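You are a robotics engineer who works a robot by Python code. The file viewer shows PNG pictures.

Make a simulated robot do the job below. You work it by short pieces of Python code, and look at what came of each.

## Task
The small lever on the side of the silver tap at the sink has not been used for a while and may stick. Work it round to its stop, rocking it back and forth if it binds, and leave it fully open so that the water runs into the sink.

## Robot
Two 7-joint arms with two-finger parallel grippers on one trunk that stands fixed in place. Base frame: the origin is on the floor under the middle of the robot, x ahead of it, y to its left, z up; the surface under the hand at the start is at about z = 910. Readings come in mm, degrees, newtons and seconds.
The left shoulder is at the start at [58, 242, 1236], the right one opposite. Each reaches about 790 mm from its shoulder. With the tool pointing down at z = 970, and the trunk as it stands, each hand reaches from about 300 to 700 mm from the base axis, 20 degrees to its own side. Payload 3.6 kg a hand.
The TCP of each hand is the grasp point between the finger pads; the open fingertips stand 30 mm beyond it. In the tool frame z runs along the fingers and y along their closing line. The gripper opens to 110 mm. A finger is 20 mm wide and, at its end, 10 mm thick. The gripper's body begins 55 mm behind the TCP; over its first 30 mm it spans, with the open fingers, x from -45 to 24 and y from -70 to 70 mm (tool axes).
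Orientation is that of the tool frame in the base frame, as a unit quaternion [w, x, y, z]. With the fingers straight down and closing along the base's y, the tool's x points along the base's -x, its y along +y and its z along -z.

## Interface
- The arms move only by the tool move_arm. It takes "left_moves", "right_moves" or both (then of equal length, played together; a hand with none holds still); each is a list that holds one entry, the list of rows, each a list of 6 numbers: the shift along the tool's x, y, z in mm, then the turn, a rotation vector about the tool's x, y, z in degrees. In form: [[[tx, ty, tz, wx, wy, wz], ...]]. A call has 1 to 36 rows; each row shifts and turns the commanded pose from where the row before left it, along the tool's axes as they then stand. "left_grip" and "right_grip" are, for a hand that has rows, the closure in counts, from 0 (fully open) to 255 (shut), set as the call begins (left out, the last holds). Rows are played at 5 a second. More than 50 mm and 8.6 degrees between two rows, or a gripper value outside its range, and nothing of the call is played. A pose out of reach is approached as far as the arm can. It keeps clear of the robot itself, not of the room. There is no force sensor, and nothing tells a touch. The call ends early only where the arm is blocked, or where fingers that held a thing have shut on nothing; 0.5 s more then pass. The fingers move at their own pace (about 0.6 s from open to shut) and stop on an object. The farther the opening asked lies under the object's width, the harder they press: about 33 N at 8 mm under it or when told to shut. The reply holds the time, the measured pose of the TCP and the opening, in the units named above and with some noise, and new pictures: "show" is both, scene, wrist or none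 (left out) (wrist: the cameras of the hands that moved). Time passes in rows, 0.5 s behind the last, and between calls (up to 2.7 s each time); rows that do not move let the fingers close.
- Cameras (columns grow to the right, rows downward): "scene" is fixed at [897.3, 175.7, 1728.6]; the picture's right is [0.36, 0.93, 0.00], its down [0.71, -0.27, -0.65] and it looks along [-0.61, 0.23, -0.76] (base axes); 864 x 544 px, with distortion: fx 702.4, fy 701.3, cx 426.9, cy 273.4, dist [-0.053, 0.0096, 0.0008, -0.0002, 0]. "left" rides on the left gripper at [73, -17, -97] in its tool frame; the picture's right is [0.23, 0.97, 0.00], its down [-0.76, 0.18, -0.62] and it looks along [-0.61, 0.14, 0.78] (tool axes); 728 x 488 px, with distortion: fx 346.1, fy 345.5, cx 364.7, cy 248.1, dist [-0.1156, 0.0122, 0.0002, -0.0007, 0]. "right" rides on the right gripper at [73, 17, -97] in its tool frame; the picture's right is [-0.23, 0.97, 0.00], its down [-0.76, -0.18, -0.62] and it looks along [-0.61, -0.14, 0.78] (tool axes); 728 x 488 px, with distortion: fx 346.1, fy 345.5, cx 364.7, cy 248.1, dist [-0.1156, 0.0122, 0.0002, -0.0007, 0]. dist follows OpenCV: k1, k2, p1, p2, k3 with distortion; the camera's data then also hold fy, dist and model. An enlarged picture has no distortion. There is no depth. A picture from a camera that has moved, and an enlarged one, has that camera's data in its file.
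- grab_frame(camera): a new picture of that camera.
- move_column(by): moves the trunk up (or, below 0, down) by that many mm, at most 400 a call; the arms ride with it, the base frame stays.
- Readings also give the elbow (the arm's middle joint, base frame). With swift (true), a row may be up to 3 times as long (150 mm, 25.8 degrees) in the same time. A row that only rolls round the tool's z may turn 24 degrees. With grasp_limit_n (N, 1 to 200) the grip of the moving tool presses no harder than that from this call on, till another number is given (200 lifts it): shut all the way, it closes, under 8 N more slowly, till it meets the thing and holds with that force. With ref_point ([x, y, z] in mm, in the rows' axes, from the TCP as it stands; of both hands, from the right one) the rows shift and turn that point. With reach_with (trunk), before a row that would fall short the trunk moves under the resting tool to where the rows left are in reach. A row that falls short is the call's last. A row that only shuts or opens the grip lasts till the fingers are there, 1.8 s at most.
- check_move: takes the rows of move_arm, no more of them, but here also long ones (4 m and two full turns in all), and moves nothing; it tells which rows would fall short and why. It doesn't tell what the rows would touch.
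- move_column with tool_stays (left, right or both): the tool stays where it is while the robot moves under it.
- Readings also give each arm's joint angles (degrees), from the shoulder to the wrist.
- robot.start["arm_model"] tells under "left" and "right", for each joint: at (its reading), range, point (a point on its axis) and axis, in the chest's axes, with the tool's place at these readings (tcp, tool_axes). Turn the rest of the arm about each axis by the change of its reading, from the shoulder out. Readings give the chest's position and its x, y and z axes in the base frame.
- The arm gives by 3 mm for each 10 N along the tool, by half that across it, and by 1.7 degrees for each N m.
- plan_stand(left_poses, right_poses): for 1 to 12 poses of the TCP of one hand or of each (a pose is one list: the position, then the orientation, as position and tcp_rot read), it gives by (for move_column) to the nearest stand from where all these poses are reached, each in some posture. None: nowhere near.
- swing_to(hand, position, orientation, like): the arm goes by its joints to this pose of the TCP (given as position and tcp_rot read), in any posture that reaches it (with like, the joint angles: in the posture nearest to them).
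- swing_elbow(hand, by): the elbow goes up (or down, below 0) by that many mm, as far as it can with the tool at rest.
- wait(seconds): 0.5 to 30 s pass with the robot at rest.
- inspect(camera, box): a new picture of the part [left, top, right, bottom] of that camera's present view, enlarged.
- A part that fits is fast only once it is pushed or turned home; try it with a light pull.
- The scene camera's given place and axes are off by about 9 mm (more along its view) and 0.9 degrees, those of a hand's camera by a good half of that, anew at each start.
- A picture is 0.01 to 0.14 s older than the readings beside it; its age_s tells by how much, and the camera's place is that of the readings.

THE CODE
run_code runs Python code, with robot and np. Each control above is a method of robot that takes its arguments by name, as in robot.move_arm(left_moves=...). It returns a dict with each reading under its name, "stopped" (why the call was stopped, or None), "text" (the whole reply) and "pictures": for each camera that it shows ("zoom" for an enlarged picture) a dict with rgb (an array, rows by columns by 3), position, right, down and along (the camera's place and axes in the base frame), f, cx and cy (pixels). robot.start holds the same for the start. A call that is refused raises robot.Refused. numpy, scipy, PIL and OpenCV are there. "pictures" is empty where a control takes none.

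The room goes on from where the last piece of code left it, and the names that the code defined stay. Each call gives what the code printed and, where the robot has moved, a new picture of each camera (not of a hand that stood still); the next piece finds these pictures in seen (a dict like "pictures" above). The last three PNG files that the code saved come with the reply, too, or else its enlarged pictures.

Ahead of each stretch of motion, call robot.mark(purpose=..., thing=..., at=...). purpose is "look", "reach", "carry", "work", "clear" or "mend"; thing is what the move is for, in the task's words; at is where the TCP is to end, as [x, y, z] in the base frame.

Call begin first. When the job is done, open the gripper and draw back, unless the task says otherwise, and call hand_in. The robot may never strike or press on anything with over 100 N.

Request:
begin()

```text
The code runs in /workdir/runs/start0.
time: 0.0
left_position: [260.5, 396.0, 1221.2]
left_tcp_rot: [0.0, 0.0, 1.0, 0.001]
left_gripper_width: 109.9
left_joint angles: [31.0, 143.3, -17.1, 129.6, 163.9, -88.1, 37.8]
left_elbow: [-19.3, 432.3, 1467.1]
right_position: [407.3, 60.6, 1223.0]
right_tcp_rot: [-0.001, 0.001, 1.0, 0.001]
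right_gripper_width: 109.9
right_joint angles: [128.1, 0.9, -96.4, 81.1, -92.6, 109.2, -136.8]
right_elbow: [324.9, -218.0, 1398.9]
trunk travel left (down, up): [-351.0, 412.0]
chest position: [38.4, 0.6, 1237.3]
chest axes: [[0.9944, -0.0002, -0.1059], [0.0002, 1.0, -0.0002], [0.1059, 0.0002, 0.9944]]
at 0 s; pictures: scene, right, left
```

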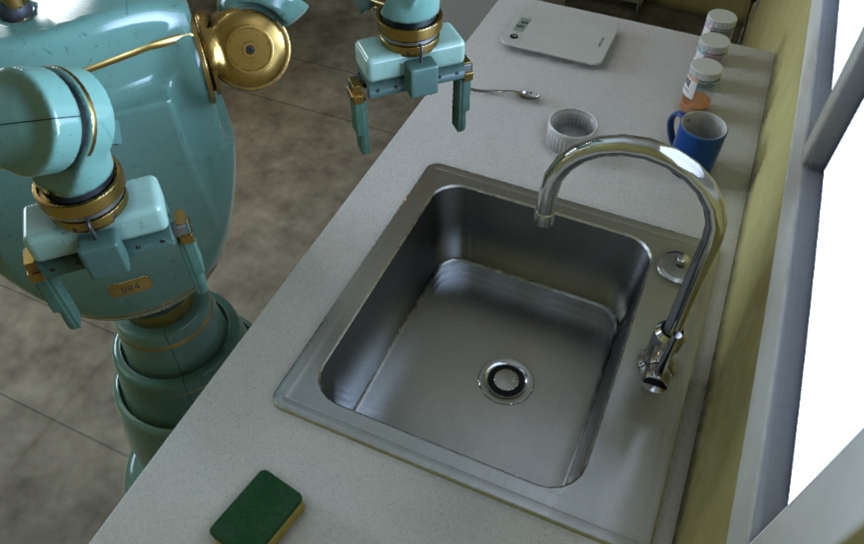

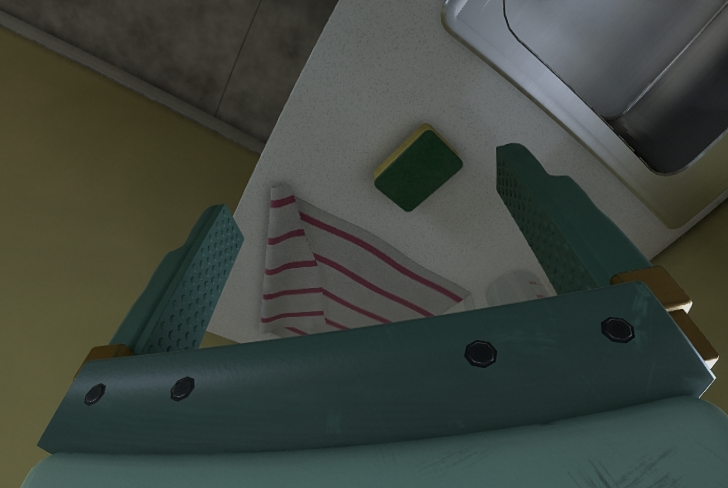

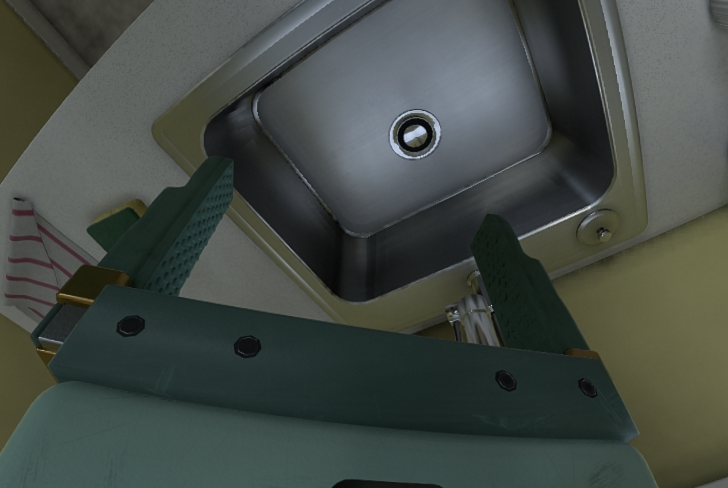

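```python
print(robot.start.keys())
for k,v in robot.start.items():
    if k not in('pictures',): print(k,v)
r=robot.inspect(camera="scene", box=[600,290,730,420])
print({k:v for k,v in r['pictures']['zoom'].items() if k!='rgb'})
z1=r['pictures']['zoom']
r=robot.inspect(camera="left", box=[420,250,540,360])
z2=r['pictures']['zoom']
```

```text
dict_keys(['stopped', 'text', 'time', 'left_position', 'left_tcp_rot', 'left_gripper_width', 'left_joint angles', 'left_elbow', 'right_position', 'right_tcp_rot', 'right_gripper_width', 'right_joint angles', 'right_elbow', 'trunk travel left (down, up)', 'chest position', 'chest axes', 'pictures', 'arm_model'])
stopped None
text time: 0.0
left_position: [260.5, 396.0, 1221.2]
left_tcp_rot: [0.0, 0.0, 1.0, 0.001]
left_gripper_width: 109.9
left_joint angles: [31.0, 143.3, -17.1, 129.6, 163.9, -88.1, 37.8]
left_elbow: [-19.3, 432.3, 1467.1]
right_position: [407.3, 60.6, 1223.0]
right_tcp_rot: [-0.001, 0.001, 1.0, 0.001]
right_gripper_width: 109.9
right_joint angles: [128.1, 0.9, -96.4, 81.1, -92.6, 109.2, -136.8]
right_elbow: [324.9, -218.0, 1398.9]
trunk travel left (down, up): [-351.0, 412.0]
chest position: [38.4, 0.6, 1237.3]
chest axes: [[0.9944, -0.0002, -0.1059], [0.0002, 1.0, -0.0002], [0.1059, 0.0002, 0.9944]]
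time 0.0
left_position [260.5, 396.0, 1221.2]
left_tcp_rot [0.0, 0.0, 1.0, 0.001]
left_gripper_width 109.9
left_joint angles [31.0, 143.3, -17.1, 129.6, 163.9, -88.1, 37.8]
left_elbow [-19.3, 432.3, 1467.1]
right_position [407.3, 60.6, 1223.0]
right_tcp_rot [-0.001, 0.001, 1.0, 0.001]
right_gripper_width 109.9
right_joint angles [128.1, 0.9, -96.4, 81.1, -92.6, 109.2, -136.8]
right_elbow [324.9, -218.0, 1398.9]
trunk travel left (down, up) [-351.0, 412.0]
chest position [38.4, 0.6, 1237.3]
chest axes [[0.9944, -0.0002, -0.1059], [0.0002, 1.0, -0.0002], [0.1059, 0.0002, 0.9944]]
arm_model {'left': {'at': [31.01, 143.25, -17.09, 129.62, 163.86, -88.05, 37.8], 'range': [[-66.0, 170.0], [-23.0, 147.0], [-147.0, 147.0], [2.0, 144.0], [-164.0, 164.0], [-164.0, 164.0], [-172.0, 172.0]], 'point': [[19.5, 173.4, 0.3], [19.5, 241.5, 0.3], [-19.1, 297.5, 64.5], [-82.8, 435.0, 224.5], [13.7, 434.3, 230.2], [202.5, 395.1, 196.0], [208.3, 395.2, 141.3]], 'axis': [[0.0, -1.0, -0.0002], [0.8569, -0.0001, 0.5155], [0.4131, -0.5981, -0.6867], [0.0429, 0.766, -0.6414], [-0.9641, 0.2001, 0.1745], [-0.581, -0.6841, 0.441], [-0.106, -0.0001, 0.9944]], 'slides': [False, False, False, False, False, False, False], 'tcp': [222.6, 395.2, 7.1], 'tool_axes': [[-0.9944, 0.0003, -0.106], [0.0003, 1.0, 0.0002], [0.106, 0.0001, -0.9944]]}, 'right': {'at': [128.11, 0.9, -96.38, 81.11, -92.6, 109.24, -136.83], 'range': [[-66.0, 170.0], [-23.0, 147.0], [-147.0, 147.0], [2.0, 144.0], [-164.0, 164.0], [-164.0, 164.0], [-172.0, 172.0]], 'point': [[19.5, -173.9, 0.2], [19.5, -241.9, 0.2], [93.1, -243.4, 58.0], [267.3, -217.9, 190.6], [308.1, -132.6, 210.4], [347.6, 59.2, 214.1], [353.4, 59.2, 159.4]], 'axis': [[0.0, -1.0, -0.0002], [0.6175, 0.0002, -0.7866], [0.7865, -0.0158, 0.6174], [-0.6123, 0.1109, 0.7828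], [0.2015, 0.9793, 0.0188], [-0.5365, 0.6318, -0.5594], [0.1053, 0.0006, -0.9944]], 'slides': [False, False, False, False, False, False, False], 'tcp': [367.6, 59.3, 25.2], 'tool_axes': [[-0.9944, 0.0001, -0.1053], [0.0, 1.0, 0.0006], [0.1053, 0.0006, -0.9944]]}}
{'position': array([ 897.3,  175.7, 1728.6]), 'right': array([0.3607, 0.9327, 0.    ]), 'down': array([ 0.708 , -0.2738, -0.651 ]), 'along': array([-0.6072,  0.2348, -0.759 ]), 'f': 2899.2, 'cx': -559.6, 'cy': -68.9, 'age_s': 0.029}
at 0 s; pictures: 002_zoom.png, 003_zoom.png
```

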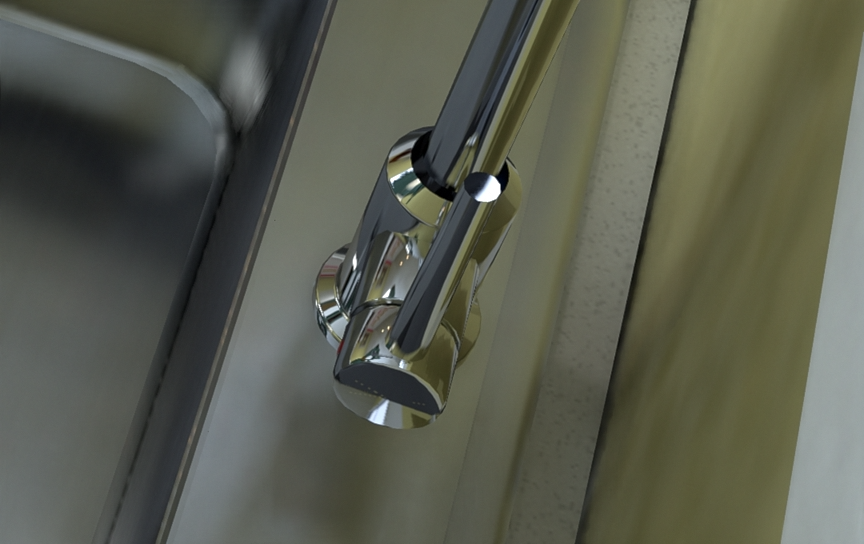

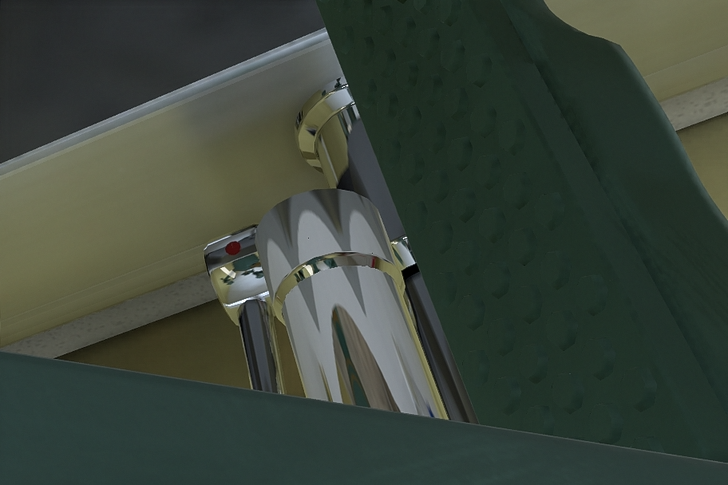

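```python
import cv2
from scipy.spatial.transform import Rotation as Rot
from PIL import Image
np.set_printoptions(precision=3,suppress=True)
P=robot.start['pictures']
for k in P: print(k,{a:b for a,b in P[k].items() if a!='rgb'})
def ray(p,u,v):
    if 'dist' in p and p['dist'] is not None:
        K=np.array([[p['f'],0,p['cx']],[0,p.get('fy',p['f']),p['cy']],[0,0,1]])
        x,y=cv2.undistortPointsIter(np.array([[[u,v]]],float),K,np.array(p['dist']),None,None,(3,100,1e-9))[0,0]
    else:
        x=(u-p['cx'])/p['f'];y=(v-p['cy'])/p['f']
    d=np.array(p['along'])+x*np.array(p['right'])+y*np.array(p['down'])
    return np.array(p['position'],float),d/np.linalg.norm(d)
def onz(p,u,v,z):
    o,d=ray(p,u,v);return o+d*(z-o[2])/d[2]
def proj(p,X):
    X=np.atleast_2d(X)-np.array(p['position'])
    c=np.stack([X@np.array(p['right']),X@np.array(p['down']),X@np.array(p['along'])],1)
    K=np.array([[p['f'],0,p['cx']],[0,p.get('fy',p['f']),p['cy']],[0,0,1]])
    d=np.array(p['dist'],float) if p.get('dist') is not None else np.zeros(5)
    return cv2.projectPoints(c,np.zeros(3),np.zeros(3),K,d)[0][:,0]
def tri(*rs):
    A=np.zeros((3,3));b=np.zeros(3)
    for o,d in rs:
        M=np.eye(3)-np.outer(d,d);A+=M;b+=M@o
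    X=np.linalg.solve(A,b)
    return X,[float(np.linalg.norm(np.cross(X-o,d))) for o,d in rs]
S=P['scene'];L=P['left'];R=P['right']
print('drain',tri(ray(S,506,380),ray(L,415,134)))
print('button',tri(ray(S,681,258),ray(L,604,236)))
print('sink corner',tri(ray(S,275,402),ray(L,153,128),ray(R,443,22)))
print('red',tri(ray(z1,340,347),ray(z2,233,248)))
print('rod base',tri(ray(z1,409,347),ray(z2,252,303)))
for n,uv in dict(front1=(90,543),front2=(497,0),wall1=(677,543),wall2=(773,55),sinkA=(274,402),sinkB=(432,163),sinkC=(640,543),sinkD=(723,255)).items(): print(n,onz(S,*uv,910))
```

```text
scene {'position': array([ 897.3,  175.7, 1728.6]), 'right': array([0.361, 0.933, 0.   ]), 'down': array([ 0.708, -0.274, -0.651]), 'along': array([-0.607,  0.235, -0.759]), 'f': 702.4, 'cx': 426.9, 'cy': 273.4, 'fy': 701.3, 'dist': array([-0.053,  0.01 ,  0.001, -0.   ,  0.   ]), 'model': 'radial', 'age_s': 0.029}
right {'position': array([ 333.7,   78.9, 1318.4]), 'right': array([ 0.228,  0.974, -0.001]), 'down': array([ 0.762, -0.178,  0.623]), 'along': array([ 0.606, -0.142, -0.783]), 'f': 346.1, 'cx': 364.7, 'cy': 248.1, 'fy': 345.5, 'dist': array([-0.116,  0.012,  0.   , -0.001,  0.   ]), 'model': 'radial', 'age_s': 0.037}
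left {'position': array([ 189.1,  378.8, 1317.3]), 'right': array([-0.226,  0.974,  0.   ]), 'down': array([0.762, 0.176, 0.623]), 'along': array([ 0.607,  0.141, -0.782]), 'f': 346.1, 'cx': 364.7, 'cy': 248.1, 'fy': 345.5, 'dist': array([-0.116,  0.012,  0.   , -0.001,  0.   ]), 'model': 'radial', 'age_s': 0.035}
drain (array([372.805, 512.543, 747.435]), [4.089790273951458, 4.089790273951683])
button (array([381.758, 782.111, 942.792]), [5.229816972077661, 5.229816972077798])
sink corner (array([378.638, 154.882, 908.313]), [3.978983913422551, 1.4807957444228244, 3.119414491606307])
red (array([546.969, 603.245, 967.359]), [4.812038951952621, 4.812038951952838])
rod base (array([560.709, 614.352, 980.013]), [5.783021661805041, 5.783021661804964])
front1 [488.421 -89.201 910.   ]
front2 [-485.842  886.453  910.   ]
wall1 [734.675 551.546 910.   ]
wall2 [ -67.45  1346.421  910.   ]
sinkA [379.638 157.635 910.   ]
sinkB [  4.023 530.859 910.   ]
sinkC [718.477 511.146 910.   ]
sinkD [375.753 881.097 910.   ]
at 0 s; pictures: none, as the robot has not moved
```

```python
r=robot.inspect(camera="scene", box=[620,315,710,400]); z3=r['pictures']['zoom']
r=robot.inspect(camera="scene", box=[500,110,760,400]); z4=r['pictures']['zoom']
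r=robot.inspect(camera="left", box=[430,285,500,350]); z5=r['pictures']['zoom']
for z in (z3,z4,z5): print(z['f'],z['cx'],z['cy'])
```

```text
4431.0 -1081.9 -263.6
1296.7 52.1 306.9
2472.8 -369.0 -265.8
at 0 s; pictures: 004_zoom.png, 005_zoom.png, 006_zoom.png
```

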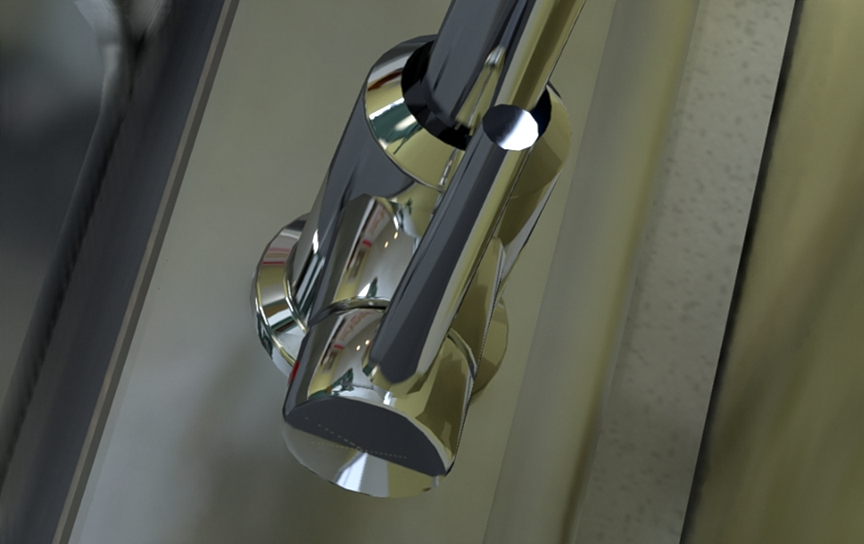

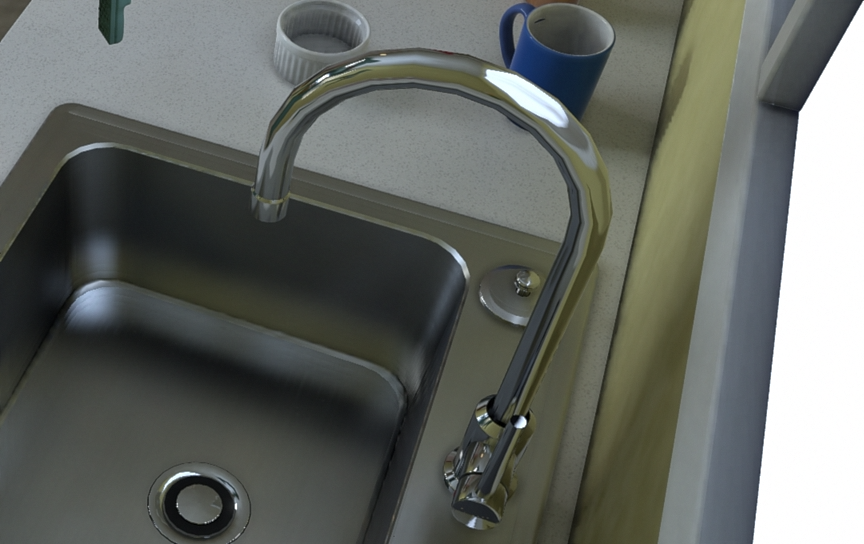

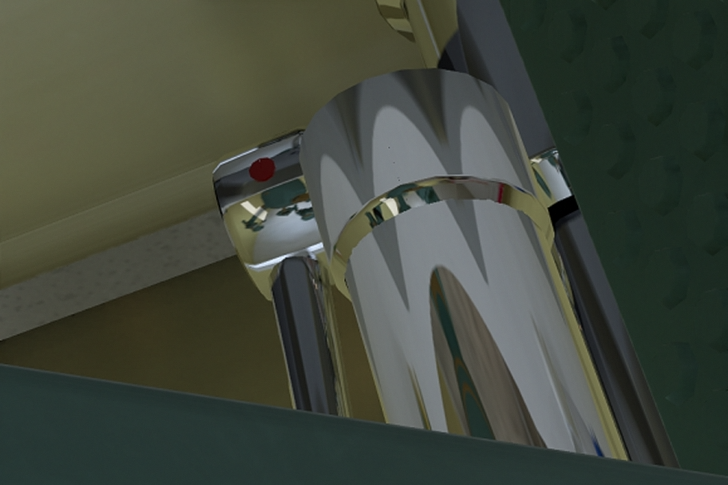

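```python
A_=np.array([1,1,0])/2**.5;B_=np.array([1,-1,0])/2**.5;Z_=np.array([0,0,1.])
def ab(X): X=np.array(X,float);return np.array([X@A_,X@B_,X[2]])
def xy(a,b,z): return a*A_+b*B_+z*Z_
def ona(p,u,v,a):
    o,d=ray(p,u,v);return o+d*(a-o@A_)/(d@A_)
X,e=tri(ray(z4,268,214),ray(z5,410,130));print('spout end',X,ab(X),e)
X,e=tri(ray(z3,293,374),ray(z5,262,169));print('red',X,ab(X),e)
X,e=tri(ray(z3,402,368),ray(z5,300,270));print('rodbase',X,ab(X),e)
for n,uv in dict(rodtop=(511,128),rodbase=(402,368),hubend=(365,447),bodytop=(476,92),foot=(380,310)).items():
    o,d=ray(z3,*uv);print(n,[ab(onz(z3,*uv,z)) for z in (915,960,980,1020,1060,1080)])
print(ab(S['position']))
print('spout top',[ab(onz(z4,440,68,z)) for z in (1200,1250,1300)])
```

```text
spout end [ 384.961  523.786 1115.895] [ 642.581  -98.164 1115.895] [3.7441223290266836, 3.7441223290267116]
red [547.212 603.241 967.068] [813.493 -39.619 967.068] [4.737595520149658, 4.737595520149889]
rodbase [560.816 614.935 981.62 ] [831.382 -38.268 981.62 ] [5.472794562235738, 5.472794562235521]
rodtop [array([ 850.98 , -166.741,  915.   ]), array([ 845.877, -129.297,  960.   ]), array([ 843.61 , -112.655,  980.   ]), array([ 839.074,  -79.371, 1020.   ]), array([ 834.538,  -46.088, 1060.   ]), array([ 832.271,  -29.446, 1080.   ])]
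rodbase [array([841.556, -93.296, 915.   ]), array([836.975, -59.915, 960.   ]), array([834.938, -45.078, 980.   ]), array([ 830.866,  -15.405, 1020.   ]), array([ 826.794,   14.267, 1060.   ]), array([ 824.758,   29.104, 1080.   ])]
hubend [array([838.404, -70.337, 915.   ]), array([833.997, -38.225, 960.   ]), array([832.038, -23.953, 980.   ]), array([ 828.121,    4.591, 1020.   ]), array([ 824.204,   33.135, 1060.   ]), array([ 822.245,   47.407, 1080.   ])]
bodytop [array([ 841.835, -173.607,  915.   ]), array([ 837.238, -135.783,  960.   ]), array([ 835.195, -118.973,  980.   ]), array([ 831.109,  -85.352, 1020.   ]), array([ 827.023,  -51.73 , 1060.   ]), array([ 824.98,  -34.92, 1080.  ])]
foot [array([ 834.134, -106.225,  915.   ]), array([829.964, -72.128, 960.   ]), array([828.11 , -56.974, 980.   ]), array([ 824.402,  -26.666, 1020.   ]), array([ 820.695,    3.643, 1060.   ]), array([ 818.841,   18.797, 1080.   ])]
[ 758.726  510.248 1728.6  ]
spout top [array([ 720.426, -188.099, 1200.   ]), array([ 724.049, -122.043, 1250.   ]), array([ 727.671,  -55.987, 1300.   ])]
at 0 s; pictures: none, as the robot has not moved
```

```python
def az(p,u,v):
    o,d=ray(p,u,v);return ab(o)[[0,2]],ab(d)[[0,2]]
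for n,uv in dict(wallfoot=(712,365),frame1=(757,330),frame2=(782,330),frame3=(806,330)).items():
    o,d=az(S,*uv);print(n,[(z,round(o[0]+d[0]*(z-o[1])/d[1],1)) for z in (910,1000,1100,1200,1300)])
r=robot.inspect(camera="left", box=[560,170,728,488]); z6=r['pictures']['zoom']
AM=robot.start['arm_model']['left']
def fk(q,st):
    C=np.array(st['chest axes']).T;c=np.array(st['chest position'])
    Rr=np.eye(3);t=np.zeros(3);pts=[]
    for i in range(7):
        p=np.array(AM['point'][i]);ax=np.array(AM['axis'][i])
        pts.append(c+C@(Rr@p+t))
        Ri=Rot.from_rotvec(ax/np.linalg.norm(ax)*np.radians(q[i]-AM['at'][i])).as_matrix()
        t=t+Rr@(p-Ri@p);Rr=Rr@Ri
    return c+C@(Rr@np.array(AM['tcp'])+t), C@Rr@np.array(AM['tool_axes']).T, np.array(pts)
print(fk(robot.start['left_joint angles'],robot.start))
def q2R(q): return Rot.from_quat([q[1],q[2],q[3],q[0]]).as_matrix()
def R2q(M): q=Rot.from_matrix(M).as_quat();return [q[3],q[0],q[1],q[2]]
def toolR(pitch,yaw):
    p,y=np.radians([pitch,yaw])
    z=xy(np.cos(p)*np.cos(y),-np.cos(p)*np.sin(y),-np.sin(p))
    yy=xy(-np.sin(y),-np.cos(y),0)
    return np.stack([np.cross(yy,z),yy,z],1)
def rows_from(p0,R0,poses):
    rows=[]
    for p,M in poses:
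        rows.append([float(x) for x in list(R0.T@(p-p0))+list(np.degrees(Rot.from_matrix(R0.T@M).as_rotvec()))]);p0,R0=p,M
    return rows
p0=np.array(robot.start['left_position']);R0=q2R(robot.start['left_tcp_rot'])
for pit,yaw in ((45,35),(35,30),(50,45),(40,20)):
    M=toolR(pit,yaw);g=xy(830,-36,1050)
    r=robot.check_move(left_moves=[rows_from(p0,R0,[(g-90*M[:,2],M),(g,M)])])
    print(pit,yaw,r['text'])
```

```text
wallfoot [(910, np.float64(905.9)), (1000, np.float64(889.7)), (1100, np.float64(871.8)), (1200, np.float64(853.8)), (1300, np.float64(835.8))]
frame1 [(910, np.float64(957.0)), (1000, np.float64(935.2)), (1100, np.float64(911.0)), (1200, np.float64(886.8)), (1300, np.float64(862.6))]
frame2 [(910, np.float64(991.1)), (1000, np.float64(965.6)), (1100, np.float64(937.2)), (1200, np.float64(908.8)), (1300, np.float64(880.4))]
frame3 [(910, np.float64(1024.0)), (1000, np.float64(994.8)), (1100, np.float64(962.4)), (1200, np.float64(930.0)), (1300, np.float64(897.6))]
(array([ 260.44 ,  395.896, 1220.839]), array([[-1.   ,  0.   , -0.001],
       [ 0.   ,  1.   ,  0.   ],
       [ 0.001,  0.001, -1.   ]]), array([[  57.857,  173.996, 1235.499],
       [  57.871,  242.096, 1235.485],
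       [  26.288,  298.051, 1303.452],
       [ -20.105,  435.452, 1469.388],
       [  76.458,  434.806, 1464.835],
       [ 260.599,  395.734, 1410.809],
       [ 260.532,  395.852, 1355.802]]))
45 35 every row is in reach
35 30 every row is in reach
50 45 every row is in reach
40 20 every row is in reach
at 0 s; pictures: scene, 007_zoom.png
```

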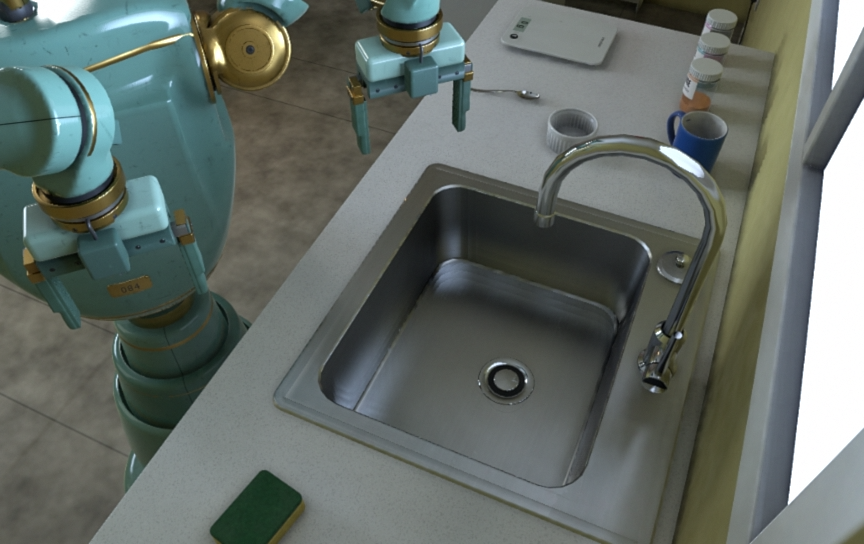

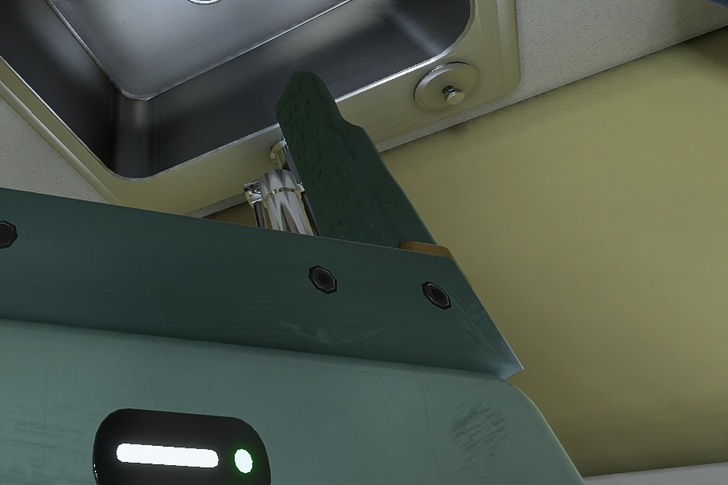

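```python
print('frame',[ab(ona(z6,650,471,a)) for a in (885,906)])
from scipy.optimize import least_squares
from scipy.spatial.transform import Slerp
lo,hi=np.array(AM['range']).T
def ik(p,M,q0,st,w=0.05):
    def f(q):
        pp,MM,_=fk(q,st)
        return np.r_[pp-p,5*np.degrees(Rot.from_matrix(MM@M.T).as_rotvec()),w*(q-q0)]
    s=least_squares(f,np.clip(q0,lo+.01,hi-.01),bounds=(lo,hi));return s.x,np.linalg.norm(s.fun[:6])
spout=np.array([xy(830,-98,z) for z in np.linspace(910,1175,30)]+[xy(736+94*np.cos(t),-98,1175+94*np.sin(t)) for t in np.linspace(0,np.pi,30)]+[xy(642,-98,z) for z in np.linspace(1110,1175,8)])
def segd(a,b,Pn):
    t=np.clip((Pn-a)@(b-a)/((b-a)@(b-a)),0,1);return np.linalg.norm(Pn-a-t[:,None]*(b-a),axis=1).min()
def boxd(p,M,Pn,l,h):
    Q=(Pn-p)@M;return np.linalg.norm(np.maximum(0,np.maximum(np.array(l)-Q,Q-np.array(h))),axis=1).min()
def clear(p,M,pts):
    return dict(body=round(boxd(p,M,spout,[-45,-75,-130],[35,75,-55])-11),fing=round(boxd(p,M,spout,[-12,-70,-55],[12,70,30])-11),cam=round(boxd(p,M,spout,[30,-50,-130],[100,20,-75])-11),wrist=round(segd(pts[5],pts[6],spout)-11),fore=round(segd(pts[4],pts[5],spout)-11))
def bez(ps,t):
    ps=[np.array(p,float) for p in ps]
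    while len(ps)>1: ps=[a*(1-t)+b*t for a,b in zip(ps[:-1],ps[1:])]
    return ps[0]
Mg=toolR(38,30);g=xy(830,-36,1050);pre=g-110*Mg[:,2]
print(ab(pre))
sl=Slerp([0,1],Rot.from_matrix([R0,Mg]))
N=18
ts=[(1-np.cos(np.pi*i/N))/2*0.6+0.4*i/N for i in range(1,N+1)]
path=[(bez([p0,xy(490,50,1215),g-230*Mg[:,2],pre],t),sl(t).as_matrix()) for t in ts]
q=np.array(robot.start['left_joint angles'])
for p,M in path+[(g-55*Mg[:,2],Mg),(g,Mg)]:
    q,e=ik(p,M,q,robot.start);_,_,pts=fk(q,robot.start)
    print(ab(p).round(),q.round(),round(e,1),ab(pts[3]).round(),clear(p,M,pts))
rows=rows_from(p0,R0,path)
print(np.linalg.norm(np.array(rows)[:,:3],axis=1).max(),np.linalg.norm(np.array(rows)[:,3:],axis=1).max())
r=robot.check_move(left_moves=[rows]);print(r)
```

```text
frame [array([ 885.   , -228.638, 1247.985]), array([ 906.   , -232.742, 1244.974])]
[ 754.932    7.341 1117.723]
[ 467.  -84. 1221.] [ 29. 144. -15. 130. 163. -85.  40.] 0.0 [ 297. -314. 1475.] {'body': 109, 'fing': 111, 'cam': 201, 'wrist': 223, 'fore': 257}
[ 471.  -70. 1220.] [ 26. 145. -12. 130. 161. -82.  43.] 0.0 [ 300. -302. 1482.] {'body': 108, 'fing': 106, 'cam': 199, 'wrist': 224, 'fore': 259}
[ 478.  -54. 1219.] [ 22. 147. -10. 130. 159. -77.  46.] 0.0 [ 305. -286. 1491.] {'body': 108, 'fing': 99, 'cam': 197, 'wrist': 225, 'fore': 261}
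[ 487.  -37. 1217.] [ 18. 147.  -6. 129. 155. -74.  53.] 0.0 [ 315. -272. 1496.] {'body': 107, 'fing': 92, 'cam': 193, 'wrist': 224, 'fore': 262}
[ 501.  -20. 1214.] [ 14. 147.  -3. 128. 150. -72.  60.] 0.0 [ 327. -257. 1498.] {'body': 105, 'fing': 84, 'cam': 189, 'wrist': 223, 'fore': 262}
[ 518.   -4. 1211.] [  9. 147.   1. 126. 145. -70.  68.] 0.0 [ 342. -241. 1499.] {'body': 101, 'fing': 75, 'cam': 182, 'wrist': 220, 'fore': 260}
[ 539.   10. 1207.] [  5. 147.   3. 123. 139. -69.  77.] 0.0 [ 357. -224. 1497.] {'body': 96, 'fing': 65, 'cam': 174, 'wrist': 214, 'fore': 255}
[ 563.   21. 1201.] [ -0. 147.   5. 121. 133. -68.  86.] 0.0 [ 372. -207. 1494.] {'body': 89, 'fing': 56, 'cam': 165, 'wrist': 207, 'fore': 248}
[ 589.   28. 1195.] [ -5. 147.   7. 117. 127. -69.  94.] 0.0 [ 388. -191. 1488.] {'body': 81, 'fing': 50, 'cam': 154, 'wrist': 198, 'fore': 239}
[ 615.   33. 1187.] [-10. 147.   8. 114. 122. -69. 102.] 0.0 [ 402. -176. 1480.] {'body': 72, 'fing': 48, 'cam': 143, 'wrist': 188, 'fore': 228}
[ 642.   34. 1179.] [-15. 147.   8. 110. 117. -70. 109.] 0.0 [ 416. -161. 1471.] {'body': 63, 'fing': 47, 'cam': 134, 'wrist': 178, 'fore': 216}
[ 667.   33. 1169.] [-20. 147.   9. 107. 112. -71. 116.] 0.0 [ 429. -148. 1461.] {'body': 57, 'fing': 50, 'cam': 127, 'wrist': 168, 'fore': 202}
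[ 690.   30. 1159.] [-24. 147.   9. 103. 109. -71. 122.] 0.0 [ 441. -136. 1449.] {'body': 53, 'fing': 54, 'cam': 122, 'wrist': 161, 'fore': 189}
[ 709.   26. 1149.] [-28. 147.   9. 100. 106. -72. 128.] 0.0 [ 451. -126. 1438.] {'body': 52, 'fing': 58, 'cam': 120, 'wrist': 155, 'fore': 177}
[ 726.   21. 1140.] [-32. 147.   9.  97. 103. -73. 133.] 0.0 [ 460. -117. 1427.] {'body': 53, 'fing': 61, 'cam': 120, 'wrist': 152, 'fore': 167}
[ 738.   16. 1131.] [-35. 147.   9.  94. 102. -74. 137.] 0.0 [ 467. -110. 1417.] {'body': 55, 'fing': 64, 'cam': 120, 'wrist': 150, 'fore': 158}
[ 748.   11. 1124.] [-37. 147.   9.  92. 101. -75. 140.] 0.0 [ 472. -105. 1408.] {'body': 56, 'fing': 66, 'cam': 120, 'wrist': 149, 'fore': 151}
[ 755.    7. 1118.] [-39. 147.   9.  90. 100. -75. 142.] 0.0 [ 476. -101. 1402.] {'body': 57, 'fing': 67, 'cam': 121, 'wrist': 148, 'fore': 145}
[ 792.  -14. 1084.] [-46. 144.   9.  82.  95. -69. 138.] 0.0 [ 494. -104. 1369.] {'body': 59, 'fing': 32, 'cam': 117, 'wrist': 138, 'fore': 105}
[ 830.  -36. 1050.] [-55. 141.  11.  71.  93. -63. 132.] 0.0 [ 509. -103. 1332.] {'body': 36, 'fing': -9, 'cam': 103, 'wrist': 137, 'fore': 71}
28.18798323953615 6.613244671580341
{'stopped': None, 'text': 'every row is in reach', 'every row is in reach': '', 'pictures': {}}
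at 0 s; pictures: scene
```

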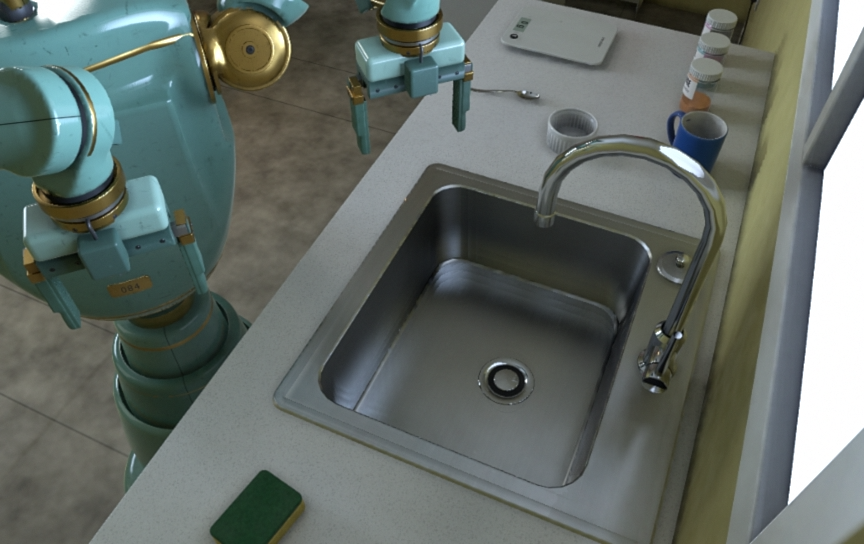

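```python
qg=q.copy()
piv=xy(830,-48,964)
def rotabout(p,M,axis,deg,c):
    Q=Rot.from_rotvec(axis*np.radians(deg)).as_matrix();return c+Q@(p-c),Q@M
axA=np.cross(Z_,B_);axB=np.cross(Z_,-A_)
for pit,yaw in ((38,30),(50,30),(50,45),(40,45),(25,25),(55,35)):
    M=toolR(pit,yaw);print('---',pit,yaw)
    q1,e=ik(g,M,qg,robot.start)
    for nm,ax,ds in (('A',axA,(0,15,30,45,60)),('B',axB,(20,45))):
        q=q1.copy()
        for d in ds:
            p2,M2=rotabout(g,M,ax,d,piv);q,e=ik(p2,M2,q,robot.start);pts=fk(q,robot.start)[2]
            print(nm,d,q.round(),round(e,1),ab(pts[3]).round(),ab(pts[5]).round(),clear(p2,M2,pts))
r=robot.inspect(camera="scene", box=[0,0,480,340])
```

```text
--- 38 30
A 0 [-55. 141.  11.  71.  93. -63. 132.] 0.0 [ 509. -103. 1332.] [ 700.   39. 1167.] {'body': 36, 'fing': -9, 'cam': 103, 'wrist': 137, 'fore': 71}
A 15 [-64. 147.  17.  62.  96. -77. 129.] 0.0 [ 511.  -61. 1298.] [ 700.   88. 1137.] {'body': 58, 'fing': 0, 'cam': 124, 'wrist': 171, 'fore': 101}
A 30 [-66. 147.  21.  66.  92. -90. 129.] 34.0 [ 512.  -59. 1292.] [ 679.  104. 1120.] {'body': 91, 'fing': 23, 'cam': 143, 'wrist': 174, 'fore': 108}
A 45 [-66. 147.  20.  71.  89. -99. 128.] 73.3 [ 512.  -59. 1292.] [ 658.  105. 1103.] {'body': 124, 'fing': 44, 'cam': 157, 'wrist': 168, 'fore': 111}
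A 60 [ -66.  147.   19.   76.   86. -107.  125.] 111.7 [ 512.  -59. 1291.] [ 641.   98. 1085.] {'body': 141, 'fing': 64, 'cam': 157, 'wrist': 160, 'fore': 111}
B 20 [-56. 139.  13.  87.  69. -82. 172.] 0.1 [ 513. -114. 1322.] [ 639.   39. 1110.] {'body': 30, 'fing': 12, 'cam': 110, 'wrist': 114, 'fore': 74}
B 45 [ -66.  115.   39.   98.   42. -105.  172.] 86.3 [ 511. -220. 1260.] [ 606.   -2. 1094.] {'body': 66, 'fing': 38, 'cam': 145, 'wrist': 74, 'fore': 51}
--- 50 30
A 0 [-55. 136.  19.  65. 106. -64. 114.] 0.0 [ 513. -125. 1324.] [ 724.   25. 1195.] {'body': 21, 'fing': -7, 'cam': 97, 'wrist': 118, 'fore': 52}
A 15 [-64. 146.  18.  55. 111. -75. 114.] 0.0 [ 512.  -65. 1299.] [ 724.   83. 1169.] {'body': 44, 'fing': 2, 'cam': 121, 'wrist': 159, 'fore': 96}
A 30 [-66. 147.  23.  60. 104. -88. 119.] 32.9 [ 512.  -58. 1292.] [ 700.  106. 1146.] {'body': 80, 'fing': 22, 'cam': 145, 'wrist': 182, 'fore': 107}
A 45 [-66. 147.  23.  66. 100. -98. 121.] 73.7 [ 512.  -58. 1292.] [ 676.  113. 1126.] {'body': 119, 'fing': 45, 'cam': 164, 'wrist': 176, 'fore': 112}
A 60 [ -66.  147.   22.   72.   97. -106.  122.] 114.6 [ 512.  -58. 1292.] [ 655.  110. 1105.] {'body': 147, 'fing': 65, 'cam': 175, 'wrist': 167, 'fore': 113}
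B 20 [-51. 133.  16.  87.  72. -72. 157.] 0.1 [ 510. -147. 1331.] [ 651.   25. 1145.] {'body': 32, 'fing': 13, 'cam': 96, 'wrist': 107, 'fore': 59}
B 45 [-66. 115.  39.  99.  45. -99. 172.] 48.4 [ 512. -218. 1260.] [ 603.    3. 1096.] {'body': 45, 'fing': 37, 'cam': 128, 'wrist': 80, 'fore': 53}
--- 50 45
A 0 [-62. 141.  22.  53. 118. -76. 123.] 0.0 [ 515.  -91. 1303.] [ 744.   50. 1195.] {'body': 34, 'fing': 5, 'cam': 107, 'wrist': 127, 'fore': 70}
A 15 [-66. 147.  21.  52. 115. -86. 127.] 19.8 [ 512.  -58. 1292.] [ 727.   93. 1171.] {'body': 63, 'fing': 19, 'cam': 133, 'wrist': 164, 'fore': 101}
A 30 [-66. 147.  24.  60. 108. -97. 134.] 58.9 [ 511.  -57. 1293.] [ 699.  110. 1149.] {'body': 97, 'fing': 35, 'cam': 156, 'wrist': 179, 'fore': 109}
A 45 [ -66.  147.   24.   66.  105. -107.  137.] 100.2 [ 511.  -57. 1293.] [ 675.  115. 1127.] {'body': 132, 'fing': 55, 'cam': 173, 'wrist': 172, 'fore': 112}
A 60 [ -66.  147.   22.   72.  102. -116.  138.] 141.2 [ 512.  -58. 1292.] [ 655.  110. 1105.] {'body': 160, 'fing': 76, 'cam': 179, 'wrist': 162, 'fore': 113}
B 20 [-54. 140.  14.  79.  89. -74. 163.] 0.1 [ 509. -108. 1333.] [ 670.   50. 1152.] {'body': 43, 'fing': 22, 'cam': 122, 'wrist': 129, 'fore': 80}
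B 45 [-66. 117.  45.  92.  57. -97. 172.] 77.9 [ 514. -210. 1265.] [ 633.   16. 1128.] {'body': 58, 'fing': 42, 'cam': 140, 'wrist': 90, 'fore': 39}
--- 40 45
A 0 [-62. 145.  16.  57. 111. -75. 133.] 0.0 [ 512.  -73. 1306.] [ 727.   67. 1172.] {'body': 46, 'fing': 2, 'cam': 112, 'wrist': 143, 'fore': 87}
A 15 [-66. 147.  21.  58. 105. -89. 137.] 24.6 [ 512.  -58. 1292.] [ 708.   99. 1149.] {'body': 75, 'fing': 17, 'cam': 135, 'wrist': 174, 'fore': 104}
A 30 [ -66.  147.   22.   64.  101. -101.  140.] 64.1 [ 512.  -58. 1292.] [ 683.  110. 1129.] {'body': 107, 'fing': 35, 'cam': 155, 'wrist': 173, 'fore': 110}
A 45 [ -66.  147.   22.   70.   98. -110.  141.] 104.5 [ 512.  -58. 1292.] [ 661.  110. 1109.] {'body': 140, 'fing': 57, 'cam': 168, 'wrist': 166, 'fore': 112}
A 60 [ -66.  147.   19.   75.   95. -118.  140.] 143.7 [ 512.  -59. 1292.] [ 643.  101. 1089.] {'body': 153, 'fing': 74, 'cam': 161, 'wrist': 156, 'fore': 111}
B 20 [-61. 139.  22.  78.  84. -90. 172.] 0.4 [ 517. -106. 1305.] [ 662.   67. 1124.] {'body': 49, 'fing': 21, 'cam': 133, 'wrist': 137, 'fore': 77}
B 45 [ -66.  119.   43.   89.   57. -102.  172.] 109.0 [ 516. -198. 1267.] [ 642.   21. 1126.] {'body': 74, 'fing': 44, 'cam': 152, 'wrist': 96, 'fore': 37}
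--- 25 25
A 0 [-56. 143.   7.  78.  74. -67. 151.] 0.0 [ 509.  -94. 1329.] [ 674.   37. 1130.] {'body': 46, 'fing': -11, 'cam': 102, 'wrist': 125, 'fore': 76}
A 15 [-64. 147.  13.  71.  79. -79. 143.] 0.0 [ 512.  -63. 1298.] [ 674.   77. 1103.] {'body': 65, 'fing': -2, 'cam': 118, 'wrist': 158, 'fore': 99}
A 30 [-66. 147.  17.  73.  78. -90. 137.] 29.6 [ 512.  -60. 1291.] [ 658.   88. 1090.] {'body': 95, 'fing': 19, 'cam': 133, 'wrist': 162, 'fore': 104}
A 45 [-66. 147.  16.  77.  76. -98. 131.] 64.8 [ 512.  -60. 1291.] [ 642.   88. 1078.] {'body': 113, 'fing': 41, 'cam': 135, 'wrist': 159, 'fore': 107}
A 60 [ -66.  147.   15.   80.   73. -103.  125.] 98.5 [ 513.  -61. 1291.] [ 628.   80. 1066.] {'body': 126, 'fing': 63, 'cam': 132, 'wrist': 152, 'fore': 106}
B 20 [ -66.  128.   30.   88.   55. -101.  172.] 14.6 [ 522. -154. 1274.] [ 630.   32. 1081.] {'body': 30, 'fing': 10, 'cam': 121, 'wrist': 111, 'fore': 51}
B 45 [ -66.  113.   36.  100.   33. -111.  172.] 115.6 [ 508. -230. 1256.] [ 599.  -19. 1079.] {'body': 80, 'fing': 34, 'cam': 121, 'wrist': 60, 'fore': 52}
--- 55 35
A 0 [-58. 136.  23.  58. 115. -69. 111.] 0.0 [ 516. -120. 1313.] [ 741.   27. 1206.] {'body': 19, 'fing': -2, 'cam': 97, 'wrist': 113, 'fore': 50}
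A 15 [-66. 147.  20.  49. 119. -79. 112.] 3.8 [ 512.  -59. 1292.] [ 737.   84. 1179.] {'body': 45, 'fing': 9, 'cam': 124, 'wrist': 156, 'fore': 97}
A 30 [-66. 147.  23.  57. 110. -90. 120.] 41.7 [ 511.  -57. 1293.] [ 708.  107. 1158.] {'body': 81, 'fing': 25, 'cam': 149, 'wrist': 183, 'fore': 107}
A 45 [ -66.  147.   24.   64.  105. -100.  124.] 82.8 [ 511.  -57. 1293.] [ 683.  115. 1135.] {'body': 119, 'fing': 47, 'cam': 168, 'wrist': 177, 'fore': 112}
A 60 [ -66.  147.   23.   70.  102. -109.  126.] 124.3 [ 512.  -58. 1292.] [ 661.  113. 1113.] {'body': 152, 'fing': 69, 'cam': 181, 'wrist': 168, 'fore': 113}
B 20 [-51. 132.  19.  84.  79. -71. 152.] 0.1 [ 510. -152. 1329.] [ 664.   27. 1160.] {'body': 36, 'fing': 17, 'cam': 100, 'wrist': 111, 'fore': 55}
B 45 [-66. 115.  42.  98.  50. -96. 172.] 42.4 [ 512. -218. 1261.] [ 610.    7. 1108.] {'body': 39, 'fing': 39, 'cam': 123, 'wrist': 82, 'fore': 50}
at 0 s; pictures: 015_zoom.png
```

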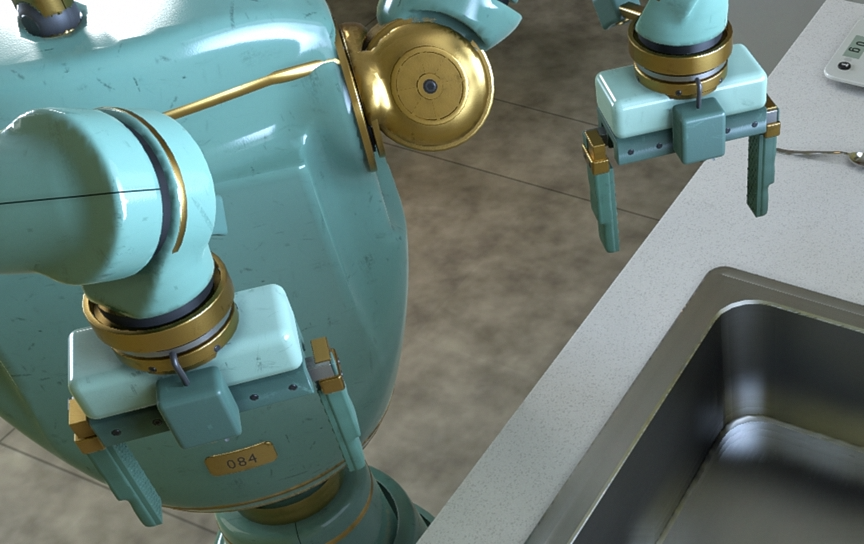

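```python
rng=np.random.default_rng(0)
M=toolR(30,25)
sols=[]
for i in range(120):
    qq=rng.uniform(lo,hi);q,e=ik(g,M,qq,robot.start,w=0.01)
    if e<0.5: sols.append(q)
sols.sort(key=lambda q:(q[1]>90,q[5]>0,q[2]))
for q in sols:
    pts=fk(q,robot.start)[2];print(q.round(),ab(pts[3]).round(),ab(pts[4]).round(),clear(g,M,pts)['fore'])
```

```text
[ 119.   52. -147.   77.   70.  -79.  139.] [ 519. -157. 1291.] [ 588. -102. 1252.] 39
[ 115.   55. -139.   77.   68.  -83.  137.] [ 520. -168. 1277.] [ 589. -111. 1240.] 32
[ 110.   58. -130.   77.   65.  -86.  135.] [ 521. -178. 1261.] [ 590. -118. 1229.] 27
[ 106.   59. -123.   77.   64.  -89.  134.] [ 521. -183. 1251.] [ 589. -122. 1221.] 24
[ 104.   60. -120.   77.   63.  -90.  133.] [ 520. -185. 1246.] [ 589. -124. 1217.] 24
[  98.   61. -111.   77.   60.  -92.  131.] [ 520. -191. 1232.] [ 589. -128. 1206.] 21
[ 86.  62. -92.  77.  56. -96. 127.] [ 517. -197. 1205.] [ 586. -133. 1185.] 20
[ 75.  62. -76.  77.  51. -99. 123.] [ 513. -199. 1181.] [ 583. -135. 1166.] 21
[  74.   62.  -73.   77.   51. -100.  123.] [ 512. -199. 1177.] [ 583. -135. 1163.] 22
[  58.   57.  -48.   77.   42. -103.  115.] [ 502. -194. 1135.] [ 575. -131. 1131.] 28
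[  45.   43.  -16.   77.   22. -103.   97.] [ 477. -158. 1071.] [ 556. -103. 1082.] 49
[  44.   40.  -10.   77.   18. -102.   93.] [ 471. -147. 1060.] [ 551.  -95. 1073.] 56
[  44.   39.  -10.   77.   17. -102.   93.] [ 471. -146. 1059.] [ 551.  -94. 1073.] 57
[  43.   36.   -5.   77.   13. -100.   88.] [ 465. -134. 1050.] [ 546.  -85. 1066.] 64
[ 43.  34.  -2.  77.  10. -99.  86.] [ 461. -126. 1045.] [ 543.  -78. 1062.] 68
[ 43.  29.   5.  77.   2. -96.  79.] [ 452. -105. 1035.] [ 536.  -62. 1054.] 79
[ 43.  27.   6.  77.   1. -95.  78.] [ 449. -100. 1033.] [ 535.  -58. 1053.] 82
[ 43.  26.   8.  77.  -0. -95.  76.] [ 448.  -96. 1032.] [ 533.  -55. 1052.] 83
[ 44.  24.  11.  77.  -4. -93.  73.] [ 443.  -84. 1029.] [ 530.  -46. 1049.] 89
[ 44.  23.  12.  77.  -5. -93.  72.] [ 442.  -82. 1029.] [ 529.  -44. 1049.] 90
[ 44.  22.  13.  77.  -7. -91.  71.] [ 440.  -76. 1028.] [ 527.  -40. 1048.] 92
[ 45.  19.  17.  77. -11. -89.  67.] [ 435.  -61. 1026.] [ 523.  -28. 1047.] 98
[ 46.  18.  19.  77. -13. -88.  65.] [ 433.  -56. 1026.] [ 522.  -24. 1047.] 100
[ 46.  16.  21.  77. -15. -86.  63.] [ 430.  -49. 1026.] [ 520.  -19. 1047.] 102
[ 48.  13.  25.  77. -20. -83.  59.] [ 425.  -32. 1027.] [ 516.   -6. 1048.] 108
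[ 48.  12.  26.  77. -20. -83.  58.] [ 424.  -30. 1028.] [ 515.   -5. 1048.] 109
[ 51.   7.  33.  77. -28. -77.  52.] [ 417.   -5. 1034.] [ 509.   15. 1053.] 116
[ 56.   1.  43.  77. -38. -69.  43.] [ 408.   29. 1049.] [ 502.   41. 1065.] 122
[ 56.   1.  44.  77. -39. -68.  43.] [ 407.   30. 1050.] [ 502.   42. 1066.] 122
[ 56.   1.  44.  77. -39. -68.  42.] [ 407.   32. 1051.] [ 502.   43. 1066.] 123
[ 59.  -2.  50.  77. -44. -63.  38.] [ 404.   47. 1063.] [ 499.   55. 1075.] 124
[ 60.  -3.  51.  77. -45. -62.  38.] [ 403.   50. 1064.] [ 499.   57. 1077.] 125
[ 60.  -3.  52.  77. -46. -61.  37.] [ 403.   53. 1067.] [ 499.   60. 1079.] 125
[ 60.  -3.  52.  77. -47. -61.  36.] [ 403.   54. 1068.] [ 498.   60. 1079.] 125
[ 64.  -6.  58.  77. -52. -56.  32.] [ 400.   68. 1082.] [ 497.   71. 1090.] 126
[ 76. -11.  76.  77. -68. -41.  22.] [ 399.   99. 1133.] [ 496.   95. 1129.] 126
[ 77. -11.  79.  77. -70. -39.  21.] [ 400.  102. 1140.] [ 496.   97. 1135.] 126
[ 80. -11.  83.  77. -74. -35.  19.] [ 401.  106. 1153.] [ 497.  101. 1145.] 126
[ 86. -12.  91.  77. -81. -28.  16.] [ 404.  111. 1178.] [ 499.  104. 1165.] 126
[ 87. -12.  93.  77. -83. -27.  16.] [ 405.  111. 1184.] [ 500.  105. 1169.] 126
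[ 100.   -9.  114.   77. -117.  -11.   25.] [ 419.  105. 1246.] [ 511.  100. 1217.] 126
[ 105.   -6.  122.   77. -164.   -6.   62.] [ 427.   95. 1269.] [ 517.   92. 1235.] 126
[107.  -5. 125.  77. 164.  -6.  91.] [ 431.   90. 1279.] [ 520.   88. 1242.] 126
[107.  -5. 125.  77. 164.  -6.  91.] [ 431.   90. 1279.] [ 520.   88. 1242.] 126
[107.  -5. 125.  77. 164.  -6.  91.] [ 431.   90. 1279.] [ 520.   88. 1242.] 126
[107.  -5. 125.  77. 164.  -6.  91.] [ 431.   90. 1279.] [ 520.   88. 1242.] 126
[107.  -5. 125.  77. 164.  -6.  91.] [ 431.   90. 1279.] [ 520.   88. 1242.] 126
[110.  -3. 129.  77. 136.  -8. 117.] [ 435.   83. 1290.] [ 524.   83. 1251.] 126
[119.   7. 147.  77.  99. -24. 145.] [ 459.   38. 1331.] [ 542.   48. 1282.] 124
[119.   7. 147.  77.  99. -24. 145.] [ 459.   38. 1331.] [ 542.   48. 1282.] 124
[ 119.   52. -147.   77. -155.   79.  -87.] [ 519. -157. 1291.] [ 588. -102. 1252.] 39
[ 119.   52. -147.   77. -155.   79.  -87.] [ 519. -157. 1291.] [ 588. -102. 1252.] 39
[ 119.   52. -147.   77. -155.   79.  -87.] [ 519. -157. 1291.] [ 588. -102. 1252.] 39
[ 118.   53. -145.   77. -156.   80.  -88.] [ 520. -160. 1287.] [ 589. -105. 1249.] 37
[ 111.   57. -132.   77. -164.   86.  -94.] [ 521. -176. 1265.] [ 589. -117. 1232.] 28
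[ 111.   57. -132.   77. -164.   86.  -94.] [ 521. -176. 1265.] [ 589. -117. 1232.] 28
[ 111.   57. -132.   77. -164.   86.  -94.] [ 521. -176. 1265.] [ 589. -117. 1232.] 28
[ 111.   57. -132.   77. -164.   86.  -94.] [ 521. -176. 1265.] [ 589. -117. 1232.] 28
[  66.   60.  -61.   77.  164.  101. -123.] [ 508. -198. 1158.] [ 580. -134. 1149.] 24
[  66.   60.  -61.   77.  164.  101. -123.] [ 508. -198. 1158.] [ 580. -134. 1149.] 24
[  66.   60.  -61.   77.  164.  101. -123.] [ 508. -198. 1158.] [ 580. -134. 1149.] 24
[  65.   60.  -61.   77.  164.  101. -124.] [ 508. -198. 1157.] [ 579. -134. 1148.] 24
[  58.   57.  -47.   77.  157.  103. -130.] [ 502. -194. 1134.] [ 575. -131. 1130.] 28
[  54.   54.  -39.   77.  153.  104. -134.] [ 497. -189. 1119.] [ 571. -127. 1119.] 31
[  48.   49.  -27.   77.  145.  104. -140.] [ 488. -177. 1094.] [ 564. -117. 1100.] 39
[  44.   41.  -12.   77.  136.  102. -149.] [ 473. -151. 1064.] [ 553.  -98. 1076.] 54
[  46.   16.   21.   77.  115.   86. -167.] [ 430.  -47. 1026.] [ 519.  -18. 1047.] 103
[  51.    6.   34.   77.  108.   76. -172.] [ 415.    0. 1035.] [ 508.   19. 1054.] 117
[  95.  -10.  106.   77.   72.   16. -172.] [ 413.  110. 1223.] [ 506.  104. 1199.] 126
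[  95.  -10.  106.   77.   72.   16. -172.] [ 413.  110. 1223.] [ 506.  104. 1199.] 126
[  99.   -9.  111.   77.   64.   12. -166.] [ 417.  107. 1238.] [ 509.  101. 1211.] 126
[ 102.   -8.  117.   77.   46.    8. -151.] [ 422.  102. 1255.] [ 513.   97. 1224.] 126
[ 105.   -6.  122.   77.    9.    6. -117.] [ 427.   95. 1271.] [ 517.   92. 1236.] 126
[ 107.   -5.  124.   77.   -9.    6. -101.] [ 430.   92. 1276.] [ 519.   90. 1240.] 126
[115.   3. 140.  77. -82.  17. -48.] [ 449.   58. 1317.] [ 534.   63. 1272.] 126
[116.   4. 141.  77. -84.  18. -47.] [ 451.   55. 1319.] [ 536.   61. 1273.] 125
[116.   4. 141.  77. -84.  18. -47.] [ 451.   54. 1320.] [ 536.   61. 1273.] 125
[119.   7. 147.  77. -93.  24. -47.] [ 459.   38. 1331.] [ 542.   48. 1282.] 124
[-54. 147.   1.  77.  81. -57. 145.] [ 502.  -80. 1343.] [ 575.  -43. 1291.] 83
[-54. 147.   1.  77.  81. -57. 145.] [ 502.  -80. 1343.] [ 575.  -43. 1291.] 83
[-54. 146.   3.  77.  80. -59. 145.] [ 504.  -86. 1340.] [ 577.  -48. 1290.] 80
[-55. 138.  14.  77.  76. -68. 143.] [ 512. -118. 1325.] [ 583.  -72. 1278.] 62
[-66. 124.  43.  77.  67. -84. 137.] [ 520. -170. 1274.] [ 589. -112. 1239.] 31
[ -54.  147.    1.   77. -130.   57.  -65.] [ 502.  -80. 1343.] [ 575.  -43. 1291.] 83
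[ -54.  147.    1.   77. -130.   57.  -65.] [ 502.  -80. 1343.] [ 575.  -43. 1291.] 83
[ -54.  147.    1.   77. -130.   57.  -65.] [ 502.  -80. 1343.] [ 575.  -43. 1291.] 83
[ -54.  147.    1.   77. -130.   57.  -65.] [ 502.  -80. 1343.] [ 575.  -43. 1291.] 83
[ -54.  147.    1.   77. -130.   57.  -65.] [ 502.  -80. 1343.] [ 575.  -43. 1291.] 83
[ -54.  147.    1.   77. -130.   57.  -65.] [ 502.  -80. 1343.] [ 575.  -43. 1291.] 83
[ -54.  141.   10.   77. -138.   65.  -72.] [ 510. -107. 1331.] [ 581.  -64. 1282.] 68
at 0 s; pictures: none, as the robot has not moved
```

```python
Mg=toolR(28,30);g=xy(830,-36,1050);pre=g-110*Mg[:,2]
sl=Slerp([0,1],Rot.from_matrix([R0,Mg]))
N=17
ts=[min(1,(1-np.cos(np.pi*i/N))/2*0.6+0.4*i/N) for i in range(1,N+1)]
path=[(bez([p0,xy(490,45,1205),g-230*Mg[:,2],pre],t),sl(t).as_matrix()) for t in ts]
q=np.array(robot.start['left_joint angles']);mn=999;em=0
for p,M in path:
    q,e=ik(p,M,q,robot.start);_,_,pts=fk(q,robot.start);c=clear(p,M,pts);mn=min(mn,*c.values());em=max(em,e)
print(q.round(),mn,em)
rows=rows_from(p0,R0,path)
print(np.linalg.norm(np.array(rows)[:,:3],axis=1).max(),np.linalg.norm(np.array(rows)[:,3:],axis=1).max())
ck=robot.check_move(left_moves=[rows])['text'];print(ck)
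if mn>35 and em<1 and ck.startswith('every'):
    robot.mark(purpose="reach",thing="small lever on the side of the silver tap",at=[float(x) for x in pre])
    st=robot.move_arm(left_moves=[rows],left_grip=150,show="both");print(st['text'])
    cp,cR=path[-1];W1=st['pictures']['left']
    print(ab(st['left_position']),ab(cp),ab(st['left_elbow']))
```

```text
[-45. 147.  13.  94.  92. -87. 158.] 52 0.020726905322114957
29.17925300286833 7.436057266997422
every row is in reach
time: 4.0
left_position: [536.2, 517.9, 1101.0]
left_tcp_rot: [0.409, -0.523, 0.679, 0.312]
left_gripper_width: 45.2
left_joint angles: [-49.4, 136.9, 26.7, 94.3, 88.2, -100.2, 158.8]
left_elbow: [266.1, 445.8, 1349.4]
right_position: [407.5, 60.7, 1222.9]
right_tcp_rot: [-0.001, 0.001, 1.0, 0.001]
right_gripper_width: 109.9
right_joint angles: [128.0, 0.9, -96.4, 81.1, -92.6, 109.2, -136.8]
right_elbow: [324.2, -218.8, 1400.8]
left joints allow a turn about the tool's z of: [330.0, -10.0]
trunk travel left (down, up): [-351.0, 412.0]
chest position: [37.5, 0.7, 1238.8]
chest axes: [[0.9944, 0.0, -0.1053], [0.0, 1.0, -0.0001], [0.1053, 0.0001, 0.9944]]
[ 745.361   12.94  1101.   ] [ 745.888   12.562 1101.642] [ 503.389 -127.067 1349.4  ]
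at 4 s; pictures: scene, left
```

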